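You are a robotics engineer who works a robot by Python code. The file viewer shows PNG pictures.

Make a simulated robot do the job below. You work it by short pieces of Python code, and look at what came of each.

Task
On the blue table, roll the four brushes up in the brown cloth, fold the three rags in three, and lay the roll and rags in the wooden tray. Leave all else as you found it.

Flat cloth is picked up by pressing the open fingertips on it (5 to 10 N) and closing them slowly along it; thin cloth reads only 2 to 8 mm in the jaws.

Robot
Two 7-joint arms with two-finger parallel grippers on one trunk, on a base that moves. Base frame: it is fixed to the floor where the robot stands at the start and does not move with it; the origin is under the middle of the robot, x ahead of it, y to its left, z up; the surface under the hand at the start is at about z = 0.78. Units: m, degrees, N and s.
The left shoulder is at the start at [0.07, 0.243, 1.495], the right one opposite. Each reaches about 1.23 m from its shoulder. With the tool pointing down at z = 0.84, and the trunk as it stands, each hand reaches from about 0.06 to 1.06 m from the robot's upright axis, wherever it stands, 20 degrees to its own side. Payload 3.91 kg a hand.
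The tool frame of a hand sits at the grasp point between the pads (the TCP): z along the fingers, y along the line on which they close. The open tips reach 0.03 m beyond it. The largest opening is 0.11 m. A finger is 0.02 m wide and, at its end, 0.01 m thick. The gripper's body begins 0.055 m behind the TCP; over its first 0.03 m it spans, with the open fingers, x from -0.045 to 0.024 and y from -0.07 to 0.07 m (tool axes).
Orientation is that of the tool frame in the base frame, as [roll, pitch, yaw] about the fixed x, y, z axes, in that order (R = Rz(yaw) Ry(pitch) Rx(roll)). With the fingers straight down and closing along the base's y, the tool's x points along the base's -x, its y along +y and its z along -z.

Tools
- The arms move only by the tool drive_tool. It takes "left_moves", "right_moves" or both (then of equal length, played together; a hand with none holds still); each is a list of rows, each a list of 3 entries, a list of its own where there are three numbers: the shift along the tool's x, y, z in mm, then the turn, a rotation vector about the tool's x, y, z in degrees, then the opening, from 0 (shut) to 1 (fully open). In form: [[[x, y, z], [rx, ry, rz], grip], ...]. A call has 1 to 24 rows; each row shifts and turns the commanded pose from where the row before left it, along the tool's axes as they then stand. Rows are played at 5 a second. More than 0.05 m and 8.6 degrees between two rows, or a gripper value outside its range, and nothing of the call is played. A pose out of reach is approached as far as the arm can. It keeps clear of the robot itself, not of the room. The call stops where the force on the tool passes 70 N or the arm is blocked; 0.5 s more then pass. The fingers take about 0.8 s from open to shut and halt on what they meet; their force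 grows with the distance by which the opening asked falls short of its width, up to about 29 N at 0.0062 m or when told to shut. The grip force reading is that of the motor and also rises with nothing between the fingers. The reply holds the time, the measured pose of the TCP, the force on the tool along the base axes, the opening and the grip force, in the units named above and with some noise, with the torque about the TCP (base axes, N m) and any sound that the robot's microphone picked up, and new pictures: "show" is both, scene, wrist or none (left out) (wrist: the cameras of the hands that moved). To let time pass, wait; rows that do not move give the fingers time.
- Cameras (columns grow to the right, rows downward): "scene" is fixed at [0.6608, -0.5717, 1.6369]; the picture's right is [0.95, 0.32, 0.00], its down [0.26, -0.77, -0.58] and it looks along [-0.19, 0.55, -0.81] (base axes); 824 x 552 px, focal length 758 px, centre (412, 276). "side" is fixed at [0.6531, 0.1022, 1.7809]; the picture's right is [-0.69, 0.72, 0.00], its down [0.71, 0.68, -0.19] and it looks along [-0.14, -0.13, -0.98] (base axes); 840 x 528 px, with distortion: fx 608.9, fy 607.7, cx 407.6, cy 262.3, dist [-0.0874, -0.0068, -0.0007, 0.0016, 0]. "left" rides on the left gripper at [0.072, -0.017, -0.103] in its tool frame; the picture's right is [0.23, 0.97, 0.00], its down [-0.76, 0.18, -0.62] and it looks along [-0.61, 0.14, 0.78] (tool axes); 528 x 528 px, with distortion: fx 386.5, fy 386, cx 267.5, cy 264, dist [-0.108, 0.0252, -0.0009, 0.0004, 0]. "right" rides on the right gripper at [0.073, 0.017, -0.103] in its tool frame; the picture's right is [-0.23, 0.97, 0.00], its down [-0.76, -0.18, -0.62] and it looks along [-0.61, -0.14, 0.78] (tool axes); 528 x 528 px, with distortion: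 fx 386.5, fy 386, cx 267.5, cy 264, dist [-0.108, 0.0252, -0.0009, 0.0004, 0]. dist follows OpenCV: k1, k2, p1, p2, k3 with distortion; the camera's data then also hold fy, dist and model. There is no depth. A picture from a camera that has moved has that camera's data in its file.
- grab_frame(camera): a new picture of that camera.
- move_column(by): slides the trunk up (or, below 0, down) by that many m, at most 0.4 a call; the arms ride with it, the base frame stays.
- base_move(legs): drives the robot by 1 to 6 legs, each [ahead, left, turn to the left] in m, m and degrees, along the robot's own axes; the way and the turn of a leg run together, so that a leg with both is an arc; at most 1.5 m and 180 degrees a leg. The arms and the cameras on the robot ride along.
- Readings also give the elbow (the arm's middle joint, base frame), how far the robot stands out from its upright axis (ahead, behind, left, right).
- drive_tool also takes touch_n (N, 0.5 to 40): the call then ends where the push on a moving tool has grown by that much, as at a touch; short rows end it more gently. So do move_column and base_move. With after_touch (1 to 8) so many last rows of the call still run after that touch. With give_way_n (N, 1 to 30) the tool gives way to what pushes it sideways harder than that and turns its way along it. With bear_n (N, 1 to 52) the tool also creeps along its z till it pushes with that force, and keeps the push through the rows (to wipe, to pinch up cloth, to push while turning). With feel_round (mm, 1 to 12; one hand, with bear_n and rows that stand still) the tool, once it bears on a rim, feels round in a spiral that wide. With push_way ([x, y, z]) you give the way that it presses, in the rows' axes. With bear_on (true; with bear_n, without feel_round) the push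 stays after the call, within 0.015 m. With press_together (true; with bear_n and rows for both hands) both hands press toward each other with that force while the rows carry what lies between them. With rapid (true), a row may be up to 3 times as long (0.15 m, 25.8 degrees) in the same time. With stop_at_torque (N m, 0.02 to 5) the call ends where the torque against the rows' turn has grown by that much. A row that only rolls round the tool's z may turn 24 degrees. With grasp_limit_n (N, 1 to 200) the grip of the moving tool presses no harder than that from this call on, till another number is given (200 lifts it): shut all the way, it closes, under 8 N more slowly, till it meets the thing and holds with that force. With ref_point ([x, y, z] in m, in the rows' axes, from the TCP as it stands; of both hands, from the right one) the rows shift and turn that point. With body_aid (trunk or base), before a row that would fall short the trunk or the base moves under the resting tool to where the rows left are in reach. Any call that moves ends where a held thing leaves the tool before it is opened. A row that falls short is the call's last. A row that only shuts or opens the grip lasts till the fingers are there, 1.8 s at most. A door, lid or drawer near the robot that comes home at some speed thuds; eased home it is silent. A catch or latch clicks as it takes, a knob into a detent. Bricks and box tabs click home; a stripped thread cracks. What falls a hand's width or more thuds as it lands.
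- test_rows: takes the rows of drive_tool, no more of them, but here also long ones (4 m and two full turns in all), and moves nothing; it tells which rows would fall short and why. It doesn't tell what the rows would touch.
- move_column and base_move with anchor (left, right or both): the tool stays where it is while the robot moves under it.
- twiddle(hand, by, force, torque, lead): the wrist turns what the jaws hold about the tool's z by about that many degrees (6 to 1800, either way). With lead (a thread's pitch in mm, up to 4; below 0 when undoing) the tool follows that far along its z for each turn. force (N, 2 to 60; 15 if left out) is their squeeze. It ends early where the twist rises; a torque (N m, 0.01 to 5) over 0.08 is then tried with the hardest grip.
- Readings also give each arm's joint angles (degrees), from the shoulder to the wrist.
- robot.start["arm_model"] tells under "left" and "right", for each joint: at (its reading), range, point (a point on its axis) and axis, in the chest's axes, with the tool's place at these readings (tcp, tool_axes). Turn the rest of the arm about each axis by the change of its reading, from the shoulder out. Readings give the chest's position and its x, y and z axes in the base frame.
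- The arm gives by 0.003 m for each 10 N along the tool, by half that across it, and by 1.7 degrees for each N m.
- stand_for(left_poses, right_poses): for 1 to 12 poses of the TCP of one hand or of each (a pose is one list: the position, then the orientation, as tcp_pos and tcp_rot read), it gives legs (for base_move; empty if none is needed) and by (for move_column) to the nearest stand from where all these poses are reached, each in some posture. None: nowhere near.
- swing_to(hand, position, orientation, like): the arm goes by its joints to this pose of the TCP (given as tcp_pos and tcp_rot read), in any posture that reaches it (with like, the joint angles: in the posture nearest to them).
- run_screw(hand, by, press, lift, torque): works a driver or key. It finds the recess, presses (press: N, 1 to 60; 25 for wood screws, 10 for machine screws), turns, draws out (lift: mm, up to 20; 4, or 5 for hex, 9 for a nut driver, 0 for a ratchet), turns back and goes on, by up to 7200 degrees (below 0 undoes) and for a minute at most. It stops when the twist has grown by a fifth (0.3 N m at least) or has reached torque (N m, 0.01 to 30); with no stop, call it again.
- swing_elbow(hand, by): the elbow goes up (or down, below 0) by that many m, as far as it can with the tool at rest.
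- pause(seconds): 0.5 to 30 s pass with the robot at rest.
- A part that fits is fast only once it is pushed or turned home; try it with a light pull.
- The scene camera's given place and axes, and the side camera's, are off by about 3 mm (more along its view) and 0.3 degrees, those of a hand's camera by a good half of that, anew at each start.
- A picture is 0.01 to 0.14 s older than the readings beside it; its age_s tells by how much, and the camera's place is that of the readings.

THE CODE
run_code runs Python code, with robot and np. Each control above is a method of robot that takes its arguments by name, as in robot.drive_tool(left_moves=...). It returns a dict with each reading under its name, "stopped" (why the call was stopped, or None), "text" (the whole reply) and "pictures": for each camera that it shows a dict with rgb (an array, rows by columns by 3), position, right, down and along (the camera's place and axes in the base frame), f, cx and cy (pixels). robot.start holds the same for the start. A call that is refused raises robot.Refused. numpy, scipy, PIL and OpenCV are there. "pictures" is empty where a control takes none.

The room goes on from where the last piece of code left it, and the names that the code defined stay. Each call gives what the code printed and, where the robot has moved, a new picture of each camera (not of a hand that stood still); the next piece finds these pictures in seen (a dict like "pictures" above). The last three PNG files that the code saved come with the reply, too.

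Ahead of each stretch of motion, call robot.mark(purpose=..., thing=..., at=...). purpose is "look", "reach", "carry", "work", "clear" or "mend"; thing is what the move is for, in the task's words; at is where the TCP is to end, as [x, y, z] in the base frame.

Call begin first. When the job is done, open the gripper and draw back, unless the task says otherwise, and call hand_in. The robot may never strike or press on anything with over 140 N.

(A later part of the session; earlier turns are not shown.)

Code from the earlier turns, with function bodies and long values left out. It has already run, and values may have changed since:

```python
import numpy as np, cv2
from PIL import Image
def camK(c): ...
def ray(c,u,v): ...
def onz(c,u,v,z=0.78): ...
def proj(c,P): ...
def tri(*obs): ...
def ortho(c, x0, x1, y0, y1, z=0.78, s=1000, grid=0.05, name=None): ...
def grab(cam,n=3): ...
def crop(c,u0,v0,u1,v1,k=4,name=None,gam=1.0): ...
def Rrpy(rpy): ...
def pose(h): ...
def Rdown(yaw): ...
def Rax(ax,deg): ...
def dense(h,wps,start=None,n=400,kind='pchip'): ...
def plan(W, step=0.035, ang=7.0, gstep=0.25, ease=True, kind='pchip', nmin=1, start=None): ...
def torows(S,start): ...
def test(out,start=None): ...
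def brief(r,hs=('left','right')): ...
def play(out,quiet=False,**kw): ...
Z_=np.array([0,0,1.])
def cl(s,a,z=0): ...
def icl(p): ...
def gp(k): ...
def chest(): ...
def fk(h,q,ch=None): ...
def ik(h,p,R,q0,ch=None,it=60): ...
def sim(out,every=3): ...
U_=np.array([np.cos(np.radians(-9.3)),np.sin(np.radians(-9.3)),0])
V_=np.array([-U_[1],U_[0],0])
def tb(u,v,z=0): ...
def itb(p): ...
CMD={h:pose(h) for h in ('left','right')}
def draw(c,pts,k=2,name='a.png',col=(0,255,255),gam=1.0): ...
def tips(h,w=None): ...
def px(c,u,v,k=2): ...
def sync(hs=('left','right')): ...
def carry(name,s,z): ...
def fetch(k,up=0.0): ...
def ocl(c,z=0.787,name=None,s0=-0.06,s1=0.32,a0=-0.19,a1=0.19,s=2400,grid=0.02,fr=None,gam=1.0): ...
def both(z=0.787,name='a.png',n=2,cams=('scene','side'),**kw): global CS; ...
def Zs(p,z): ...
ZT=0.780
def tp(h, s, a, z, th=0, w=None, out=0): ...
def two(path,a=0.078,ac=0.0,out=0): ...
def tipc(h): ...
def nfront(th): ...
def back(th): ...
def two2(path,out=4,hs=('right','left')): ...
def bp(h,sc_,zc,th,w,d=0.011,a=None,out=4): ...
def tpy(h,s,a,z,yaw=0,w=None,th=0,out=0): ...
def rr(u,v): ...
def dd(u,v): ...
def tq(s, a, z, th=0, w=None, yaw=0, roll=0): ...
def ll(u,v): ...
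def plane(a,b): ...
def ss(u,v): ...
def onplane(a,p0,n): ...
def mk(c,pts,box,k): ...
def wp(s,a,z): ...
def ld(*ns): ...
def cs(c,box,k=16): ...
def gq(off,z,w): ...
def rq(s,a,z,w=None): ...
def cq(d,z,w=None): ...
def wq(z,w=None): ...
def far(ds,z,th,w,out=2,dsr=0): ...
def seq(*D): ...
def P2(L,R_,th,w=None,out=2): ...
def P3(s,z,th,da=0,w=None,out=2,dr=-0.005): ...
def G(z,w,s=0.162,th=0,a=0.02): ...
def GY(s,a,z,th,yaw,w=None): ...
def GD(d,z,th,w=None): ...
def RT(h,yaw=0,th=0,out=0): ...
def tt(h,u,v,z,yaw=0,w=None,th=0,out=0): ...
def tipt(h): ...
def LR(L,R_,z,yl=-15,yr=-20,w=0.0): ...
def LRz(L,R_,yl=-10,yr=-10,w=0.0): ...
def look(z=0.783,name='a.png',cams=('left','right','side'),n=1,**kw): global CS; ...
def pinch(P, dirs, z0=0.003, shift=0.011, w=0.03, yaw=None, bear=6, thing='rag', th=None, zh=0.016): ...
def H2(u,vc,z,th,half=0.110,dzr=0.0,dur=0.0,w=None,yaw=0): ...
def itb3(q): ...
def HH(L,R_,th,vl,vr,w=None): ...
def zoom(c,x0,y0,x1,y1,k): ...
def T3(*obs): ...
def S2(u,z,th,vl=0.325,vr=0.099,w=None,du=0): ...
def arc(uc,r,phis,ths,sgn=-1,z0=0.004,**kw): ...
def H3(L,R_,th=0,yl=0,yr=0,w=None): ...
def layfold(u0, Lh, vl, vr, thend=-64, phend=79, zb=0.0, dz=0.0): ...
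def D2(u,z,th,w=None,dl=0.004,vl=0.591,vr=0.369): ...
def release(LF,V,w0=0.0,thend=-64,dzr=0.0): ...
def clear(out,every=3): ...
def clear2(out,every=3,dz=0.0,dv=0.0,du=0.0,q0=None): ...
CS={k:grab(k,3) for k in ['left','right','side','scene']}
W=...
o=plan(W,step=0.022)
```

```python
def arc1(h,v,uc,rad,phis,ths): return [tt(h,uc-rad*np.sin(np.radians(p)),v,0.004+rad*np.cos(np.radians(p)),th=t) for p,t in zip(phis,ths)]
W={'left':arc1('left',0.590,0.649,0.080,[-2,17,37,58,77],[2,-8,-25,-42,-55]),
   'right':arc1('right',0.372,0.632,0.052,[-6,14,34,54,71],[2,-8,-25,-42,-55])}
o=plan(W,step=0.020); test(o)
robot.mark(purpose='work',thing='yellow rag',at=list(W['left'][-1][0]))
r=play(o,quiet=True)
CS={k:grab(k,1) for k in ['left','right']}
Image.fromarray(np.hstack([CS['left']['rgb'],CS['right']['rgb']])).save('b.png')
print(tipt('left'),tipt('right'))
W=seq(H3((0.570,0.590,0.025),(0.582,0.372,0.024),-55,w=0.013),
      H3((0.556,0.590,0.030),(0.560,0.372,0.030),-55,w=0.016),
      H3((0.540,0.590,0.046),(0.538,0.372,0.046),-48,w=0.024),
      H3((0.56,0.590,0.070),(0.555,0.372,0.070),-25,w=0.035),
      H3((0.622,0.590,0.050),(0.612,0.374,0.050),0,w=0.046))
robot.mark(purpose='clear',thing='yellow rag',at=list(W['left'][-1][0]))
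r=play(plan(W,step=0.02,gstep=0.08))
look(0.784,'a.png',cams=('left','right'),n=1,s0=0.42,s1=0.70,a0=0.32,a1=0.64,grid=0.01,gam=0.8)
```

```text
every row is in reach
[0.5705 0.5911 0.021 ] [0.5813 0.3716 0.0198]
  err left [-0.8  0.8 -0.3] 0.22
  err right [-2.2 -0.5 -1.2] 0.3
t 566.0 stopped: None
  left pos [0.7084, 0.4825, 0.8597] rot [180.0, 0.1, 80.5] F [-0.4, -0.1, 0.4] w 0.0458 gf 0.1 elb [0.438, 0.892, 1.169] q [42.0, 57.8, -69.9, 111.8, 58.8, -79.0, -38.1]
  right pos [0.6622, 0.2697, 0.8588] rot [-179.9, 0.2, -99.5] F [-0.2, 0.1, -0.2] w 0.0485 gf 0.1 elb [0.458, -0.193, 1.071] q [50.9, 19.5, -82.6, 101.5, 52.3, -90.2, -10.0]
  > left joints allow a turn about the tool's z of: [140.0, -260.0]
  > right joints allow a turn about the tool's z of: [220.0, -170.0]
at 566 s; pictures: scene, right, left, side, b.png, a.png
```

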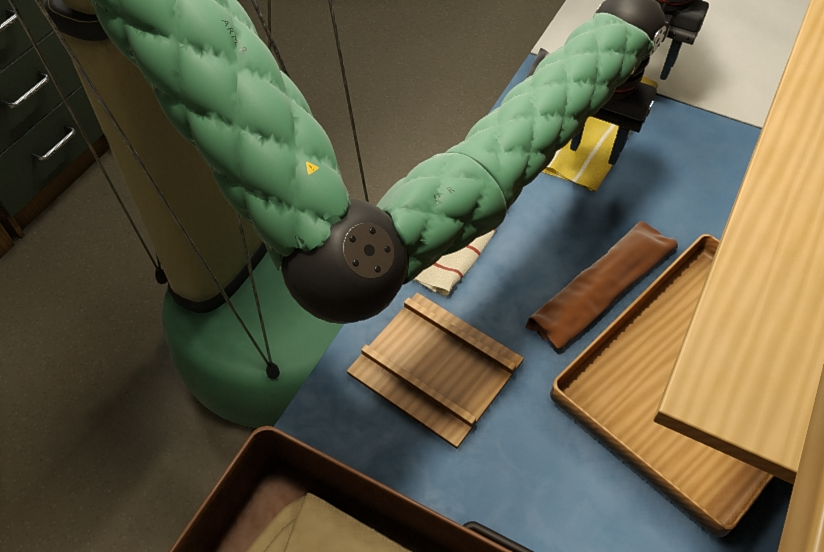

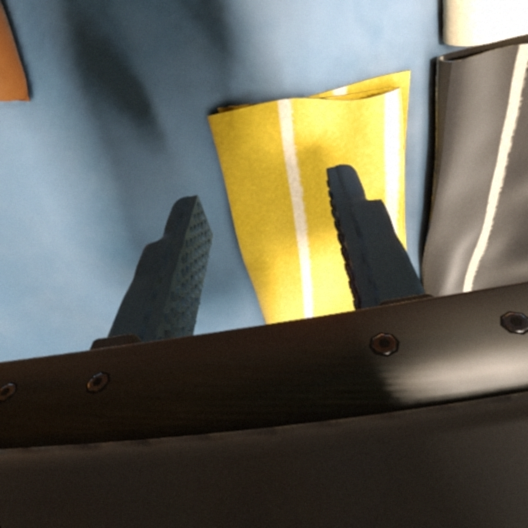

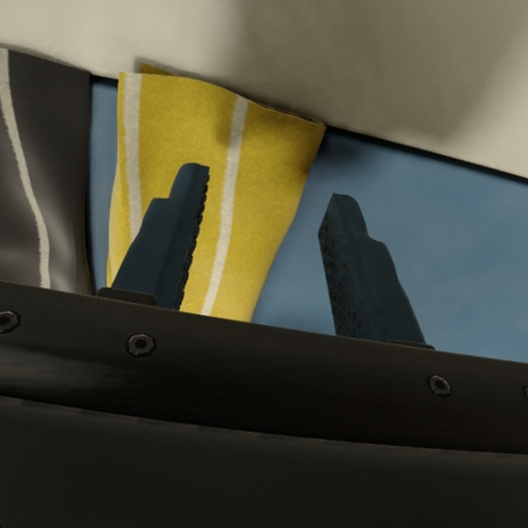

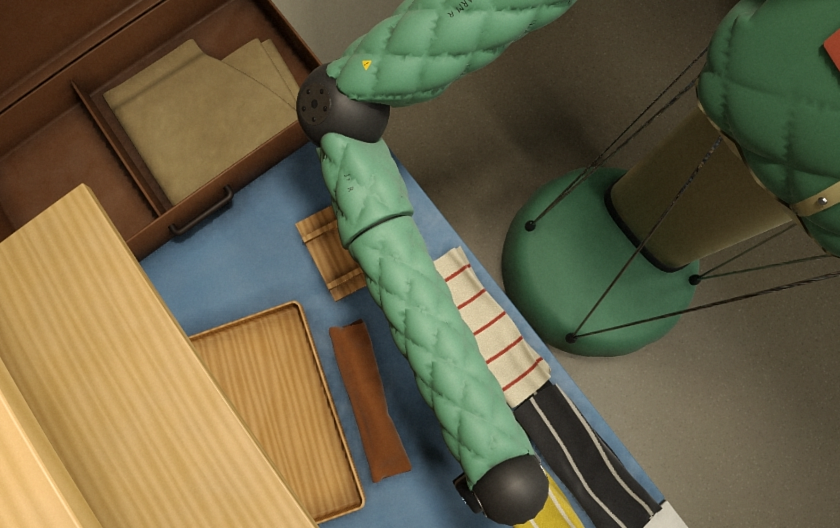

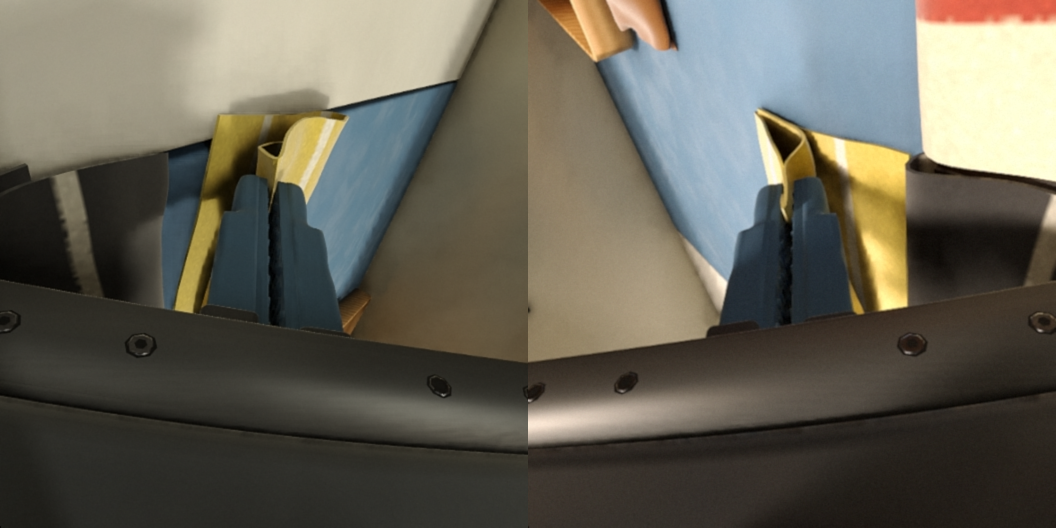

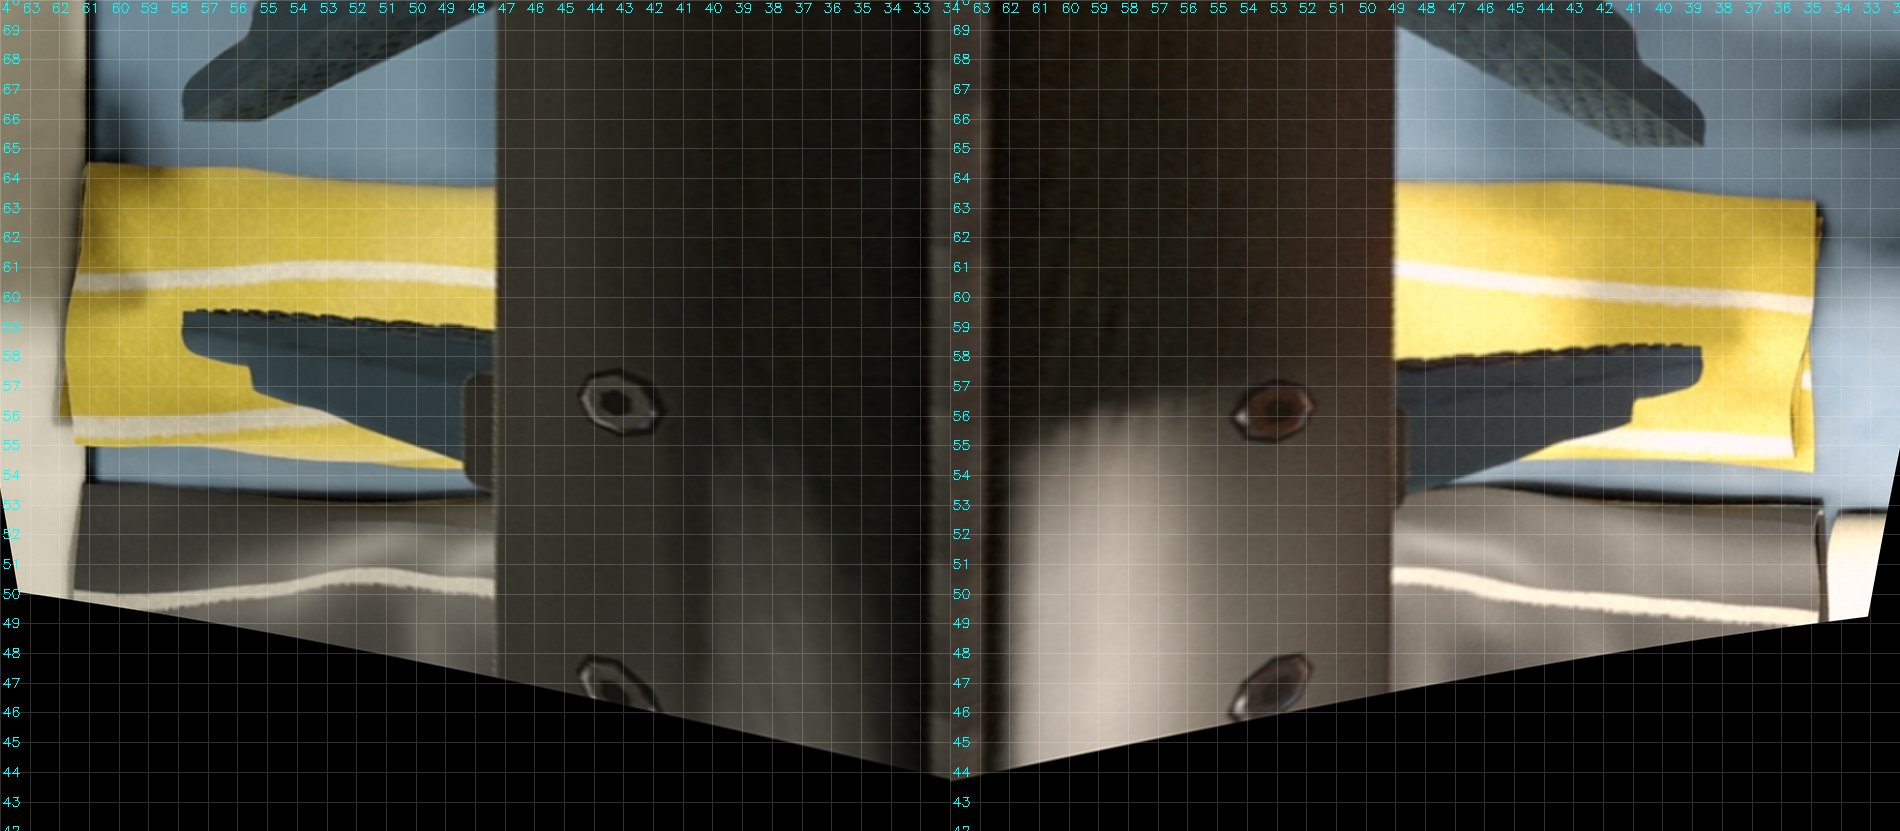

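```python
def thw(w): return float(np.degrees(np.arcsin(0.0026/max(w,0.016))))
def edgepose(h,un,v,zn,w,yaw=0,wcmd=None):
    t=thw(w); c,s=np.cos(np.radians(yaw)),np.sin(np.radians(yaw))
    d=w/2*np.cos(np.radians(t))
    return tt(h,un+d*c,v+d*s,zn-w/2*np.sin(np.radians(t)),yaw=yaw,w=(w if wcmd is None else wcmd),th=t)
EP={'left':(0.600,0.588),'right':(0.590,0.374)}
sync()
W={h:[edgepose(h,*EP[h],0.018,0.048),edgepose(h,*EP[h],0.0045,0.048)] for h in EP}
robot.mark(purpose='reach',thing='yellow rag',at=list(W['left'][-1][0]))
r=play(plan(W,step=0.016),quiet=True)
print(tipt('left'),tipt('right'))
def rel(h,seqp):
    # rows made relative to the present measured pose, so that only the changes are played
    p0=seqp[0][0]; off=CMD[h][0]-p0
    return [(p+off,R,w) for p,R,w in seqp[1:]]
sync()
out={h:[(p,R,w/0.11) for p,R,w in rel(h,[edgepose(h,*EP[h],0.0045,w) for w in (0.048,0.042,0.036,0.030,0.024)])] for h in EP}
robot.mark(purpose='work',thing='yellow rag',at=list(out['left'][-1][0]))
r=play(out,bear_n=9)
print(tipt('left'),tipt('right'))
CS={k:grab(k,2) for k in ['left','right']}
Image.fromarray(np.hstack([zoom(CS['left'],110,70,410,330,3),zoom(CS['right'],130,70,430,330,3)])).save('a.png')
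```

```text
[0.6239 0.5882 0.003 ] [0.6149 0.3743 0.0029]
  err left [ 3.  -0.5 -1.2] 0.44
  err right [ 2.5 -0.7 -1. ] 0.38
t 568.8 stopped: None
  left pos [0.7051, 0.4805, 0.8117] rot [-174.1, 0.0, 81.0] F [4.1, -0.2, 9.8] w 0.0222 gf 1.4 elb [0.444, 0.874, 1.146] q [40.6, 54.7, -70.9, 106.0, 61.5, -79.8, -40.6]
  right pos [0.661, 0.2707, 0.8118] rot [174.1, -0.2, -99.3] F [6.6, -1.5, 9.4] w 0.0246 gf 3.4 elb [0.45, -0.179, 1.053] q [48.7, 18.1, -82.5, 95.5, 55.8, -88.7, -14.0]
  > left joints allow a turn about the tool's z of: [130.0, -260.0]
  > right joints allow a turn about the tool's z of: [220.0, -170.0]
[0.6151 0.5881 0.0019] [0.6055 0.3739 0.002 ]
at 569 s; pictures: scene, right, left, side, a.png
```

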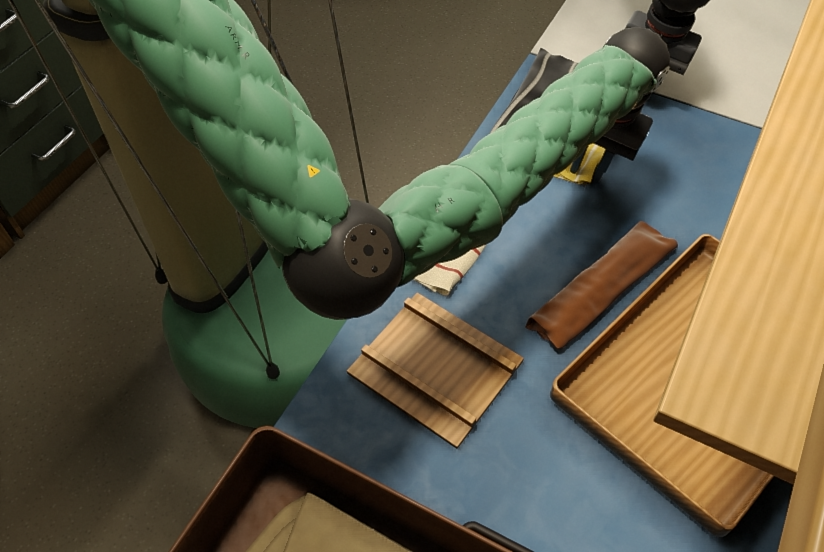

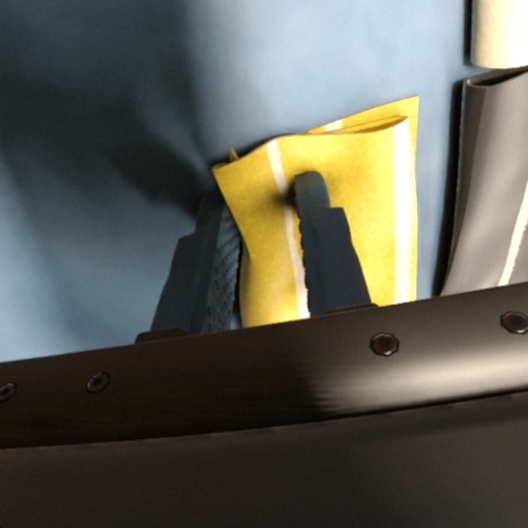

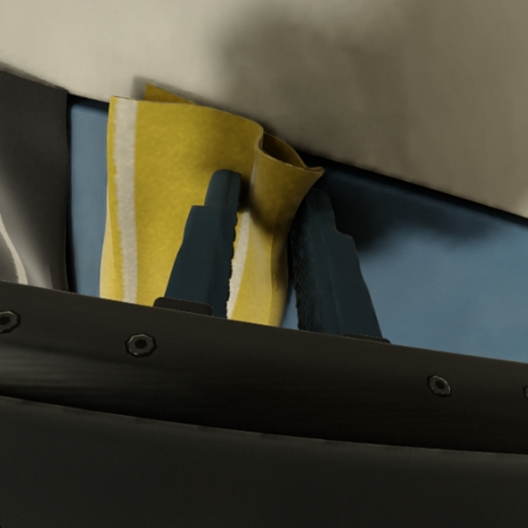

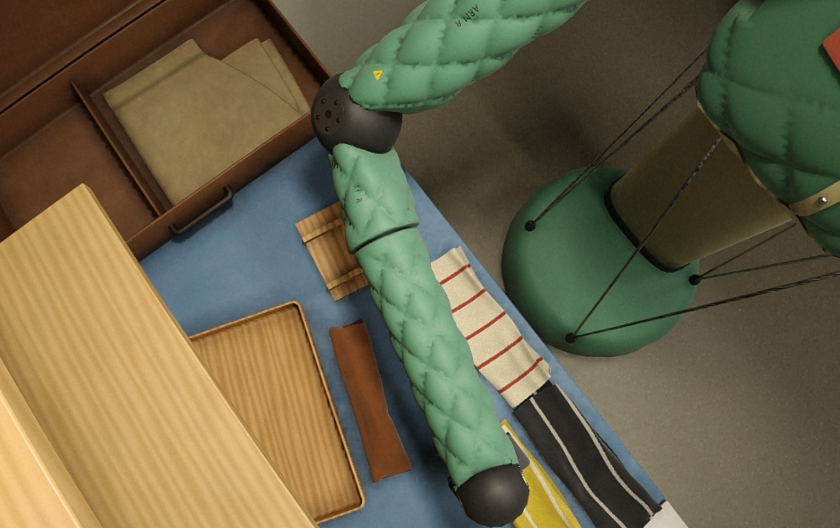

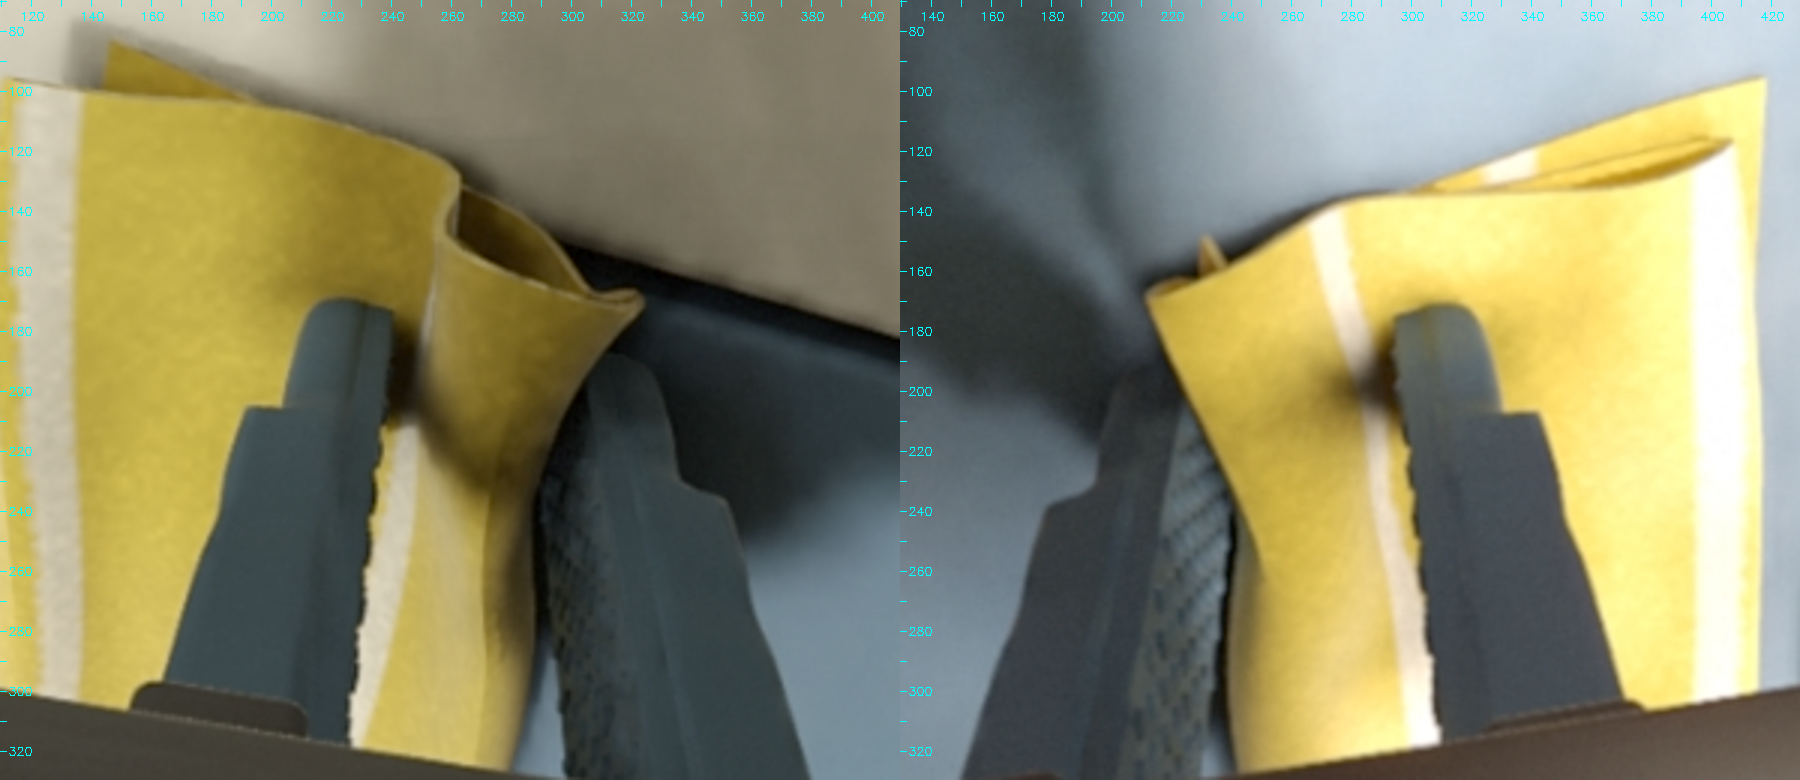

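```python
sync()
def edgeclose(h,ws,un=0.6,v=0.5,yaw=0):
    P=[edgepose(h,un,v,0.0045,max(w,0.008),yaw=yaw,wcmd=w) for w in ws]
    return [(p,R,w/0.11) for p,R,w in rel(h,P)]
out={h:edgeclose(h,(0.024,0.018,0.012,0.006,0.0,0.0)) for h in EP}
r=play(out,bear_n=7)
print(tipt('left'),tipt('right'))
for h in EP: CMD[h]=(CMD[h][0]-0.0025*Z_,CMD[h][1])
CS={k:grab(k,2) for k in ['left','right','side']}
Image.fromarray(np.hstack([zoom(CS['left'],110,70,410,330,3),zoom(CS['right'],130,70,430,330,3)])).save('a.png')
Image.fromarray(ocl(CS['side'],0.806,s0=0.66,s1=0.92,a0=-0.09,a1=0.36,grid=0.01,fr=tb,gam=0.8,s=4000)).save('b.png')
```

```text
err left [-2.4  0.8 -0.4] 0.59
  err right [-3.   1.  -0.2] 0.33
t 570.2 stopped: None
  left pos [0.6964, 0.4823, 0.8117] rot [-170.1, 0.1, 80.5] F [-1.5, -1.3, 7.7] w 0.0043 gf 29.0 elb [0.447, 0.871, 1.144] q [40.9, 54.3, -71.1, 105.2, 64.7, -82.4, -41.9]
  right pos [0.6517, 0.2727, 0.812] rot [170.4, 0.1, -99.1] F [0.1, 1.6, 5.9] w 0.0036 gf 29.0 elb [0.447, -0.177, 1.05] q [48.1, 18.0, -81.7, 95.0, 59.0, -89.7, -15.0]
  > left joints allow a turn about the tool's z of: [130.0, -240.0]
  > right joints allow a turn about the tool's z of: [220.0, -160.0]
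[0.6041 0.5885 0.0021] [0.5941 0.3745 0.0024]
at 570 s; pictures: scene, right, left, side, a.png, b.png
```

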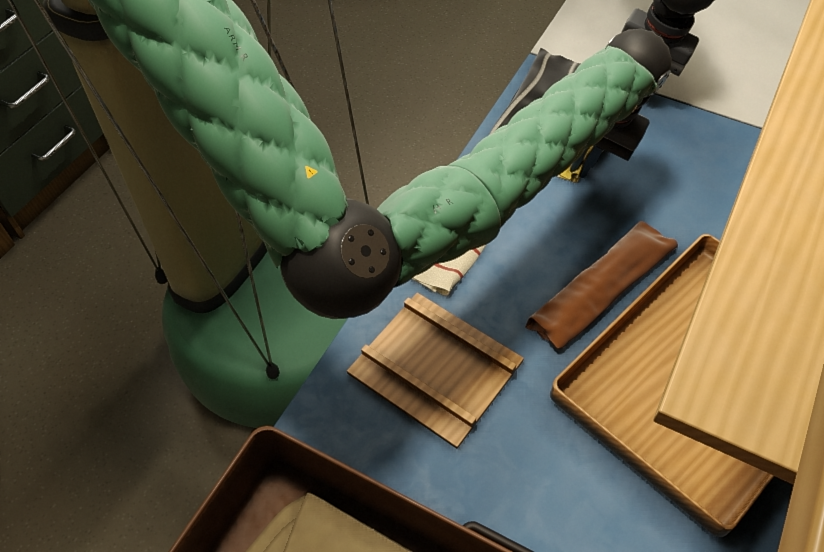

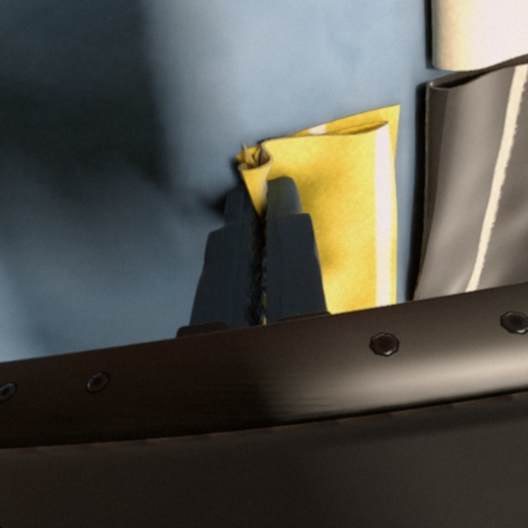

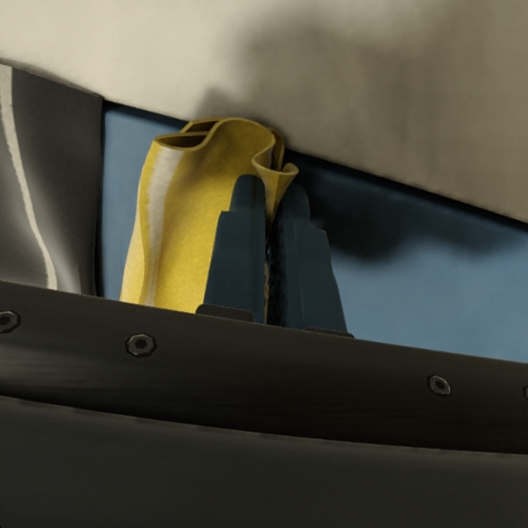

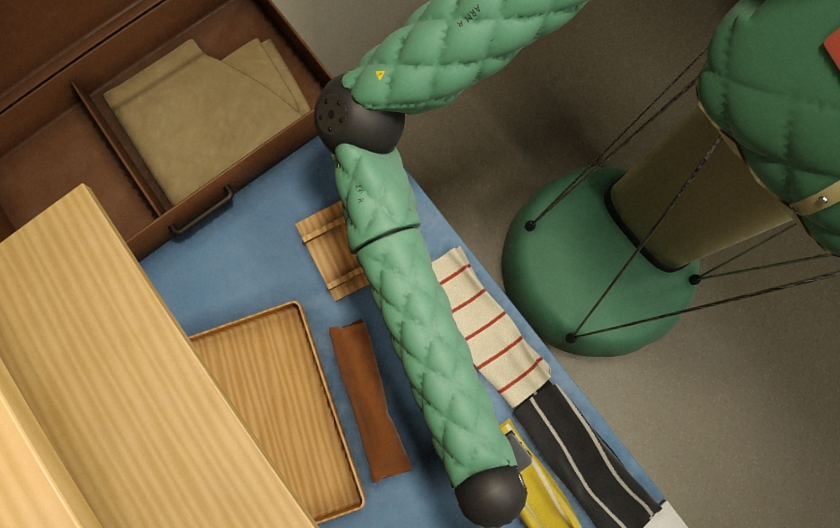

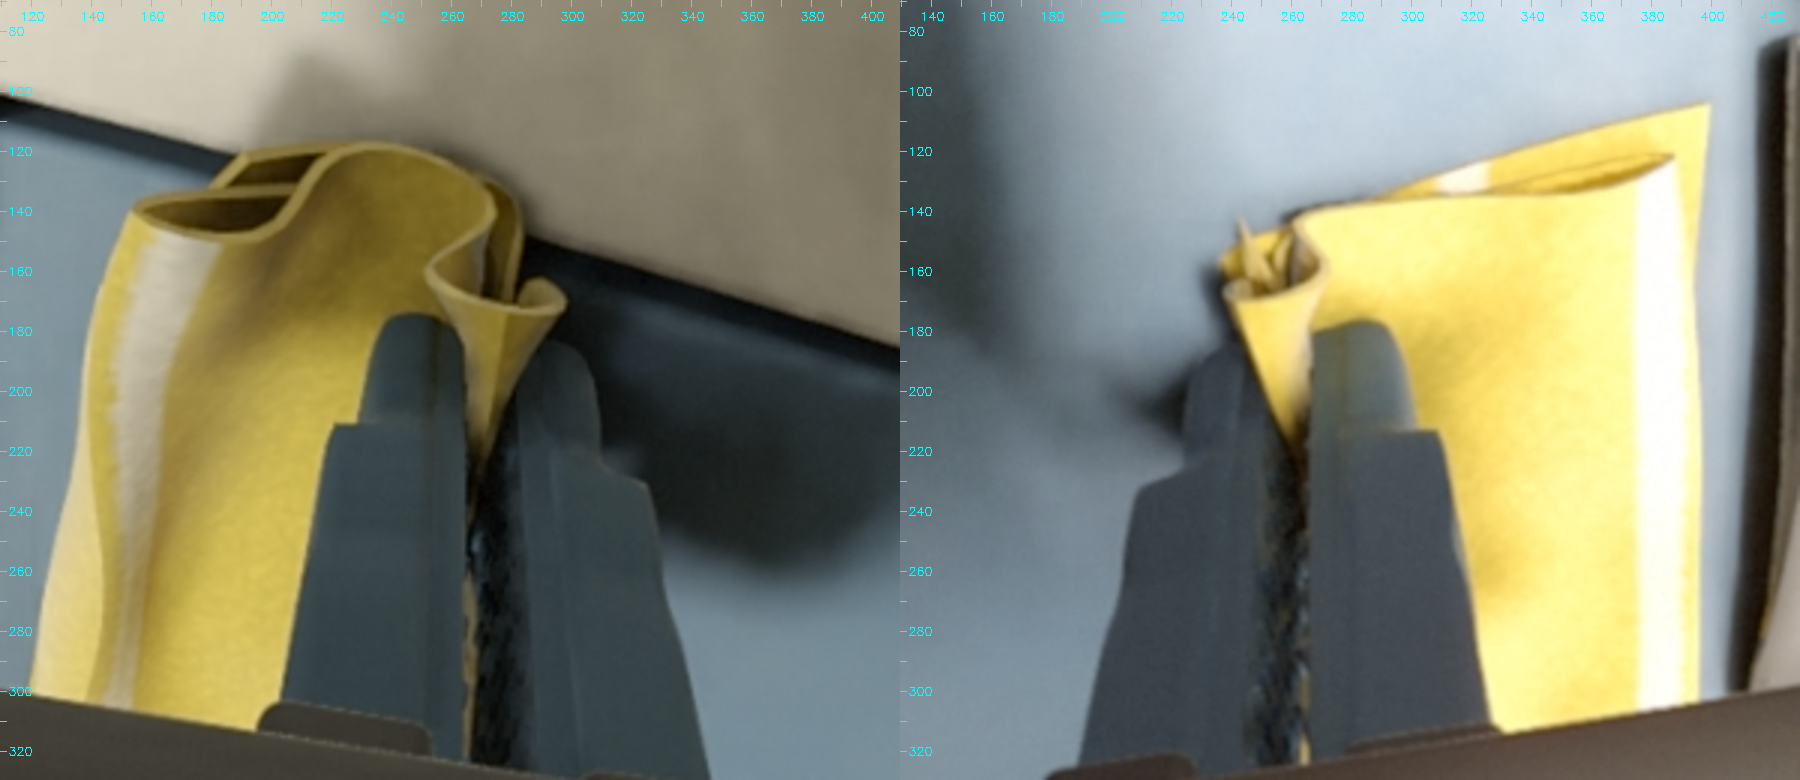

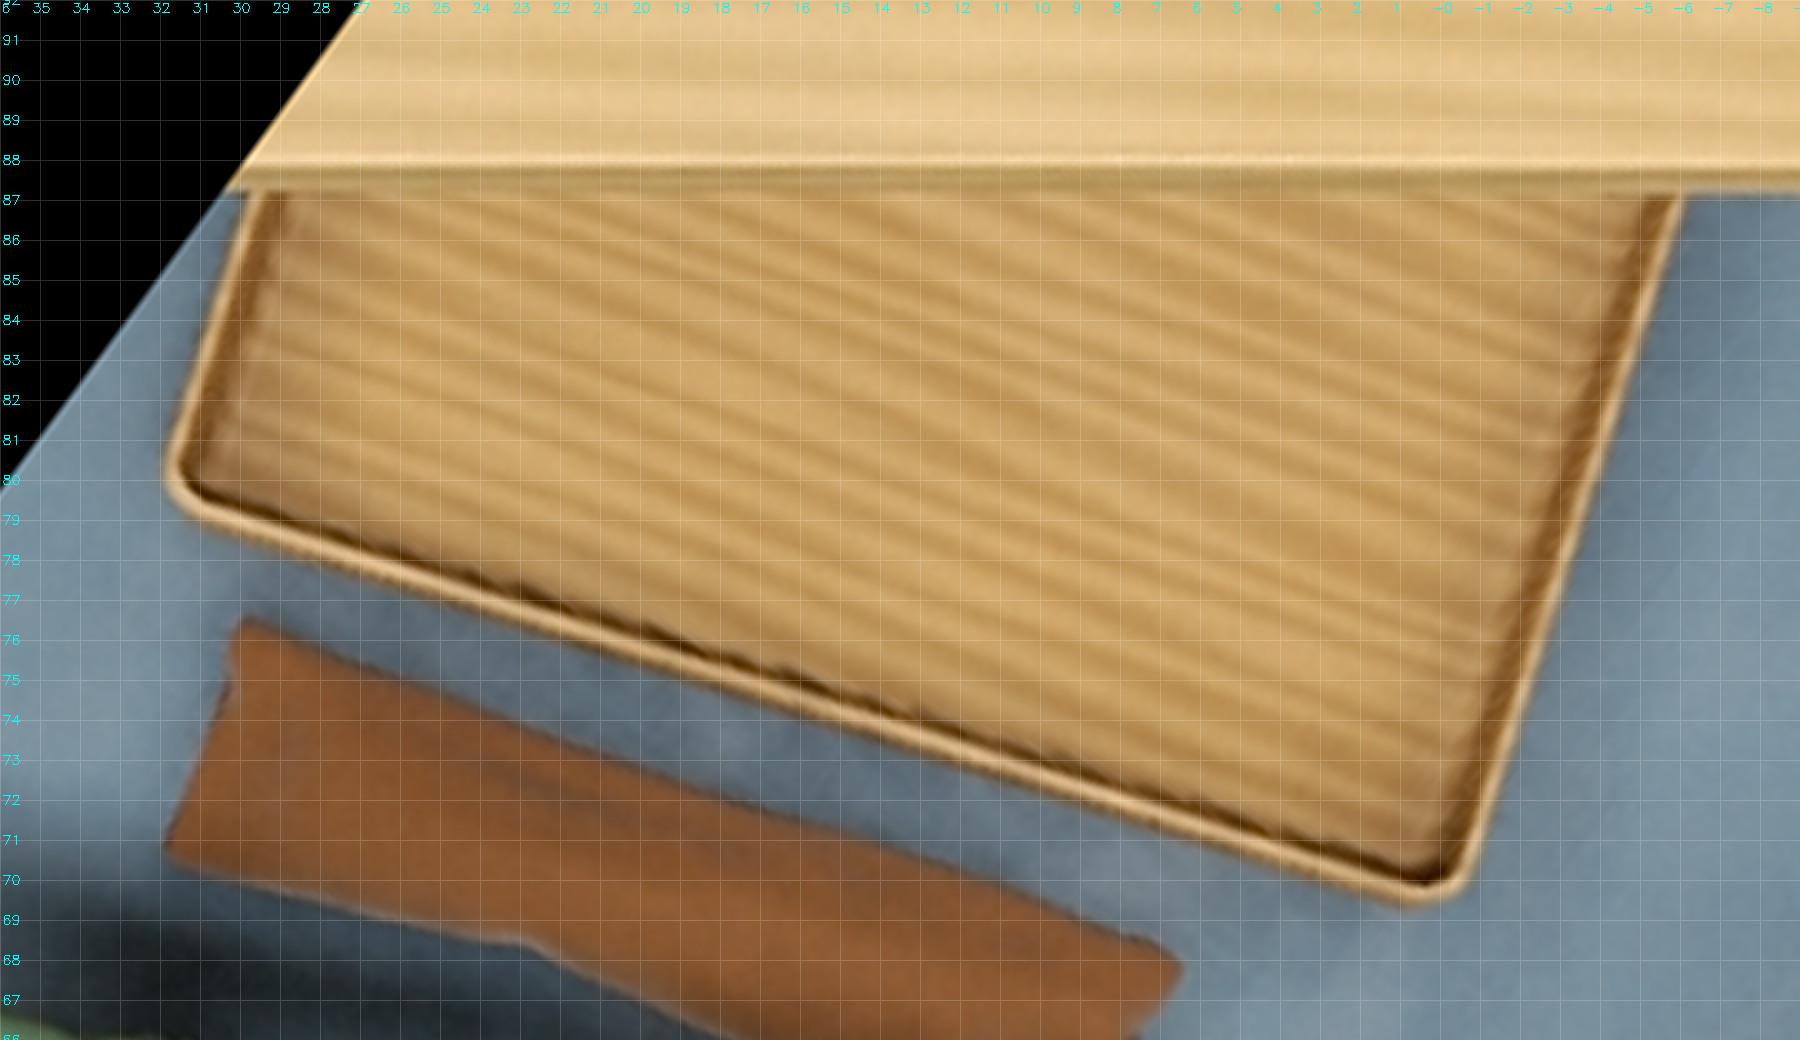

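```python
TYAW=-17.4
TN=np.array([np.cos(np.radians(TYAW)),np.sin(np.radians(TYAW))]); TT_=np.array([-TN[1],TN[0]]); TO=np.array([0.7465,0.1585])
def tyuv(n,t): return TO+n*TN+t*TT_
def tyf(n,t,z=0.0): return tb(*tyuv(n,t),z)
def HT(n,z,th,half=0.107,t=0.0,w=None,dnl=0.0,dzl=0.0):
    return {'left':tt('left',*tyuv(n+dnl,t+half),z+dzl,yaw=TYAW,th=th,w=w),'right':tt('right',*tyuv(n,t-half),z,yaw=TYAW,th=th,w=w)}
W=seq(H3((0.604,0.588,0.025),(0.595,0.374,0.025),4),
      H2(0.63,0.44,0.085,-18,half=0.107,yaw=-4),
      H2(0.74,0.28,0.098,-36,half=0.107,yaw=-12),
      HT(0.12,0.092,-43),
      HT(0.185,0.078,-46))
o=plan(W,step=0.034); clear2(o,3); t=test(o)
W2=seq(HT(0.176,0.024,-55)); 
```

```text
left 0 elb [0.295 0.939 1.147] wr [0.627 0.588 1.015] dmin 0.2 s 1.0 [ 41.  55. -71. 107.  62. -81. -41.] 0.0
left 3 elb [0.28  0.956 1.164] wr [0.574 0.561 1.072] dmin 0.222 s 1.0 [ 41.  58. -70. 118.  45. -73. -34.] 0.0
left 6 elb [0.309 0.923 1.133] wr [0.579 0.507 1.069] dmin 0.219 s 1.0 [ 41.  52. -70. 117.  33. -70. -31.] 0.0
left 9 elb [0.364 0.857 1.097] wr [0.623 0.43  1.059] dmin 0.181 s 1.0 [ 43.  43. -71. 111.  26. -67. -33.] 0.0
left 12 elb [0.414 0.785 1.077] wr [0.672 0.357 1.049] dmin 0.143 s 1.0 [ 46.  33. -72. 102.  23. -64. -35.] 0.0
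left 15 elb [0.457 0.707 1.071] wr [0.728 0.287 1.038] dmin 0.113 s 1.0 [ 49.  24. -73.  91.  21. -60. -37.] 0.0
left 18 elb [0.485 0.644 1.075] wr [0.794 0.255 1.015] dmin 0.116 s 0.9 [ 51.  17. -72.  77.  20. -52. -39.] 0.0
left 19 elb [0.488 0.636 1.076] wr [0.804 0.253 1.011] dmin 0.118 s 0.875 [ 52.  16. -72.  75.  20. -51. -40.] 0.0
right 0 elb [ 0.472 -0.103  1.056] wr [0.618 0.374 1.015] dmin 0.207 s 1.0 [ 49.  18. -82.  96.  57. -89. -14.] 0.0
right 3 elb [ 0.479 -0.146  1.085] wr [0.561 0.348 1.072] dmin 0.234 s 1.0 [ 52.  23. -85. 109.  39. -90.  -3.] 0.0
right 6 elb [ 0.467 -0.197  1.103] wr [0.554 0.294 1.069] dmin 0.242 s 1.0 [ 53.  29. -87. 112.  28. -89.   1.] 0.0
right 9 elb [ 0.445 -0.256  1.127] wr [0.582 0.22  1.059] dmin 0.219 s 1.0 [ 54.  36. -86. 112.  21. -85.   2.] 0.0
right 12 elb [ 0.424 -0.3    1.149] wr [0.62  0.15  1.049] dmin 0.188 s 1.0 [ 54.  42. -86. 110.  19. -79.   2.] 0.0
right 15 elb [ 0.409 -0.327  1.167] wr [0.667 0.082 1.038] dmin 0.155 s 1.0 [ 55.  45. -85. 104.  18. -73.   0.] 0.0
right 18 elb [ 0.422 -0.315  1.167] wr [0.73  0.05  1.015] dmin 0.133 s 1.0 [ 56.  44. -84.  95.  16. -66.  -1.] 0.0
right 19 elb [ 0.426 -0.31   1.165] wr [0.74  0.048 1.011] dmin 0.132 s 0.975 [ 56.  43. -84.  93.  15. -65.  -2.] 0.0
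every row is in reach
at 570 s; pictures: scene, side
```

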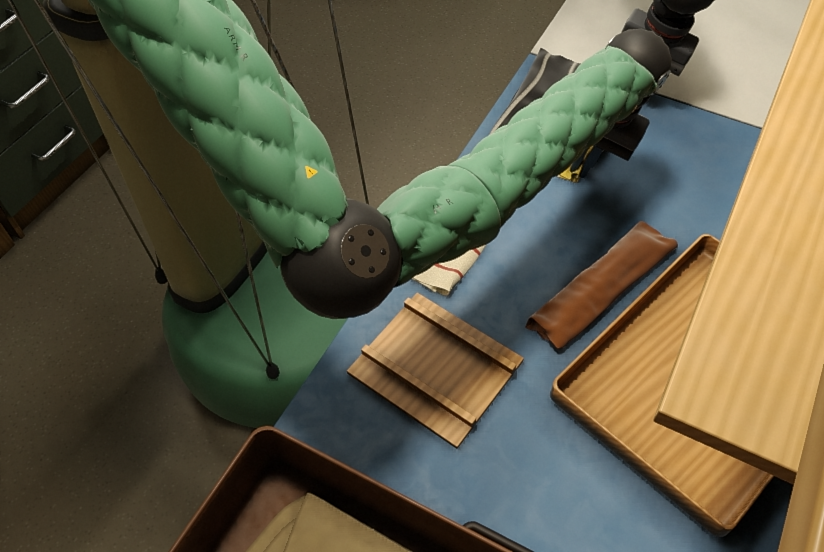

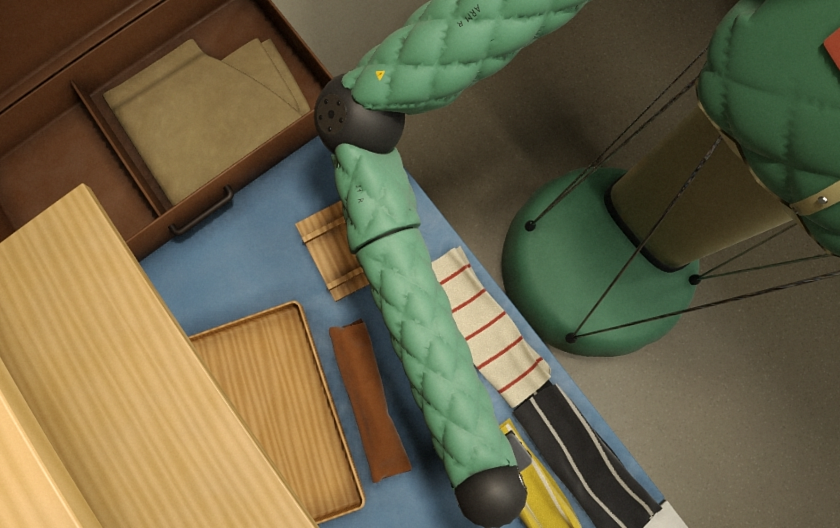

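```python
robot.mark(purpose='carry',thing='yellow rag',at=list(HT(0.176,0.024,-55)['left'][0]))
r=play(o)
look(0.806,'a.png',cams=('left','right'),n=1,s0=-0.03,s1=0.29,a0=-0.20,a1=0.20,grid=0.02,gam=0.8,fr=tyf)
```

```text
err left [-0.7 -0.2  1.2] 0.36
  err right [-0.1 -0.7 -2. ] 0.1
t 575.4 stopped: None
  left pos [0.9557, 0.0577, 0.88] rot [133.8, -0.3, 63.3] F [-0.2, 0.6, 0.8] w 0.0042 gf 28.9 elb [0.583, 0.558, 1.075] q [51.2, 17.7, -72.1, 78.3, 18.4, -52.0, -38.9]
  right pos [0.8601, -0.1339, 0.8768] rot [-134.0, 0.1, -116.7] F [0.7, -0.2, 1.0] w 0.0034 gf 28.3 elb [0.3659, -0.382, 1.165] q [55.8, 43.7, -84.0, 95.1, 14.6, -66.2, -1.0]
  > left joints allow a turn about the tool's z of: [200.0, -150.0]
  > right joints allow a turn about the tool's z of: [250.0, -210.0]
at 576 s; pictures: scene, right, left, side, a.png
```

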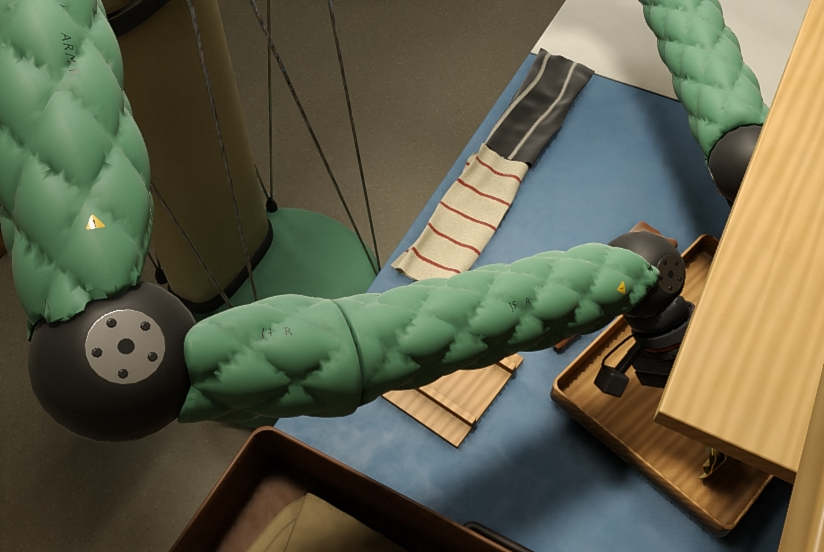

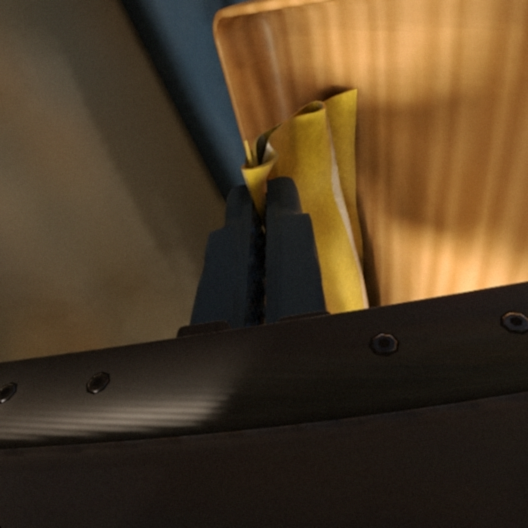

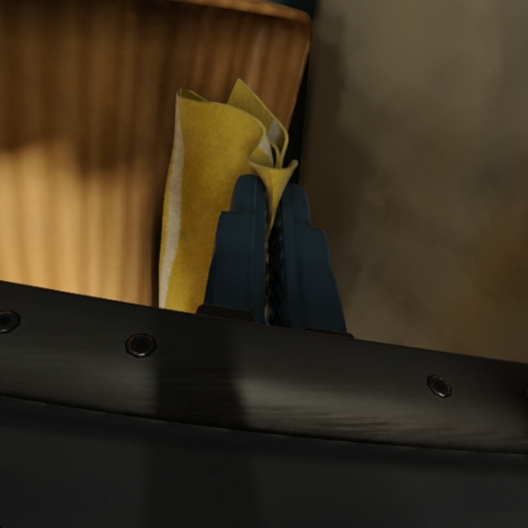

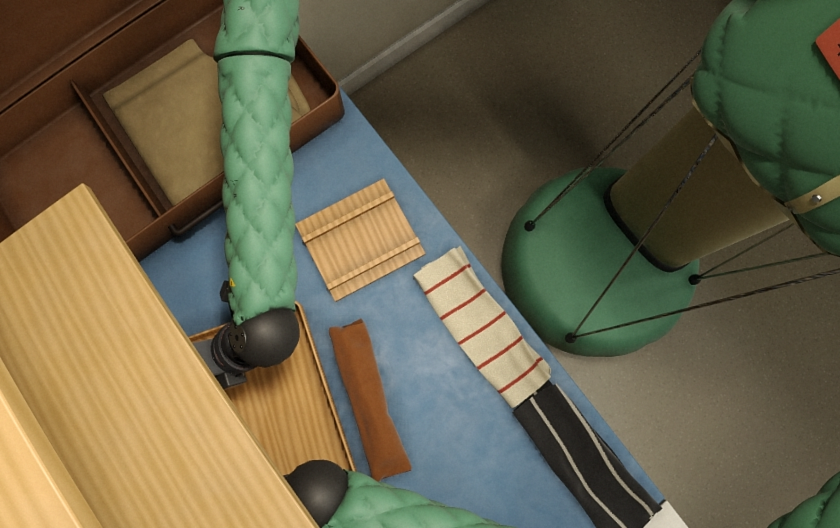

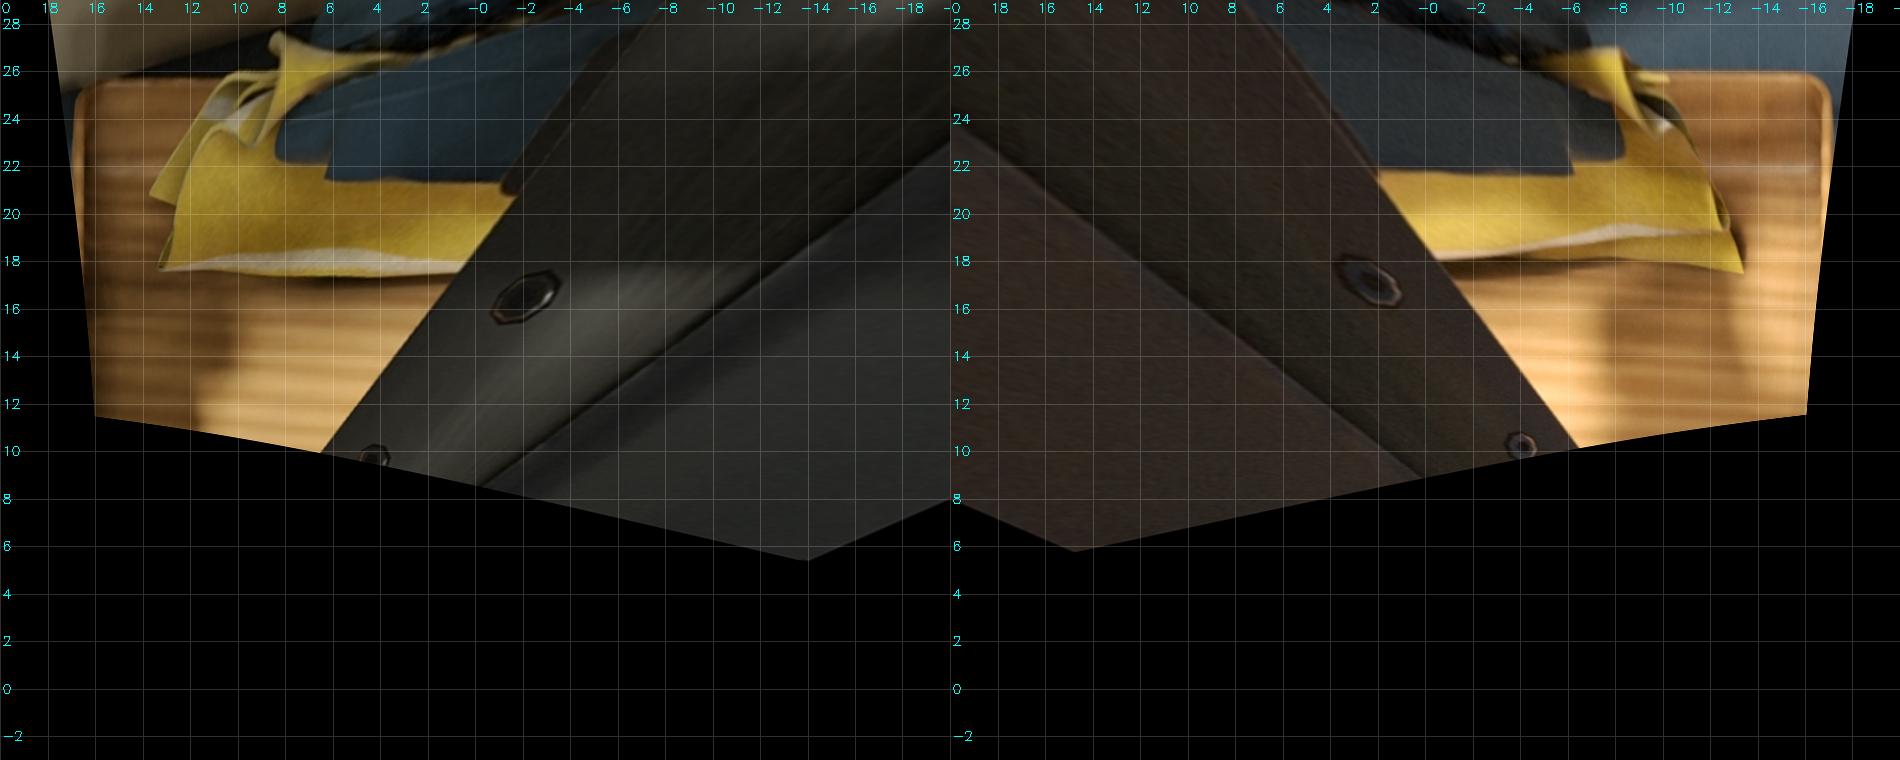

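```python
CS={k:grab(k,3) for k in ['left','right','scene']}
Image.fromarray(np.hstack([zoom(CS['right'],230,70,380,220,6),zoom(CS['scene'],660,410,760,510,9)])).save('a.png')
def TY3(*obs):
    p=tri(*obs); q=np.array([p[0]@U_,p[0]@V_])-TO
    return np.array([q@TN,q@TT_,p[0][2]-ZT]).round(4),p[1]
def tipy(h):
    a=tipt(h); q=a[:2]-TO; return np.array([q@TN,q@TT_,a[2]]).round(4)
print(tipy('left'),tipy('right'))
print(TY3((CS['scene'],699,478),(CS['right'],357,90)))
```

```text
[0.1846 0.1066 0.0792] [ 0.1852 -0.1077  0.076 ]
(array([ 0.188 , -0.1277,  0.0076]), [0.0005, 0.0005])
at 576 s; pictures: a.png
```

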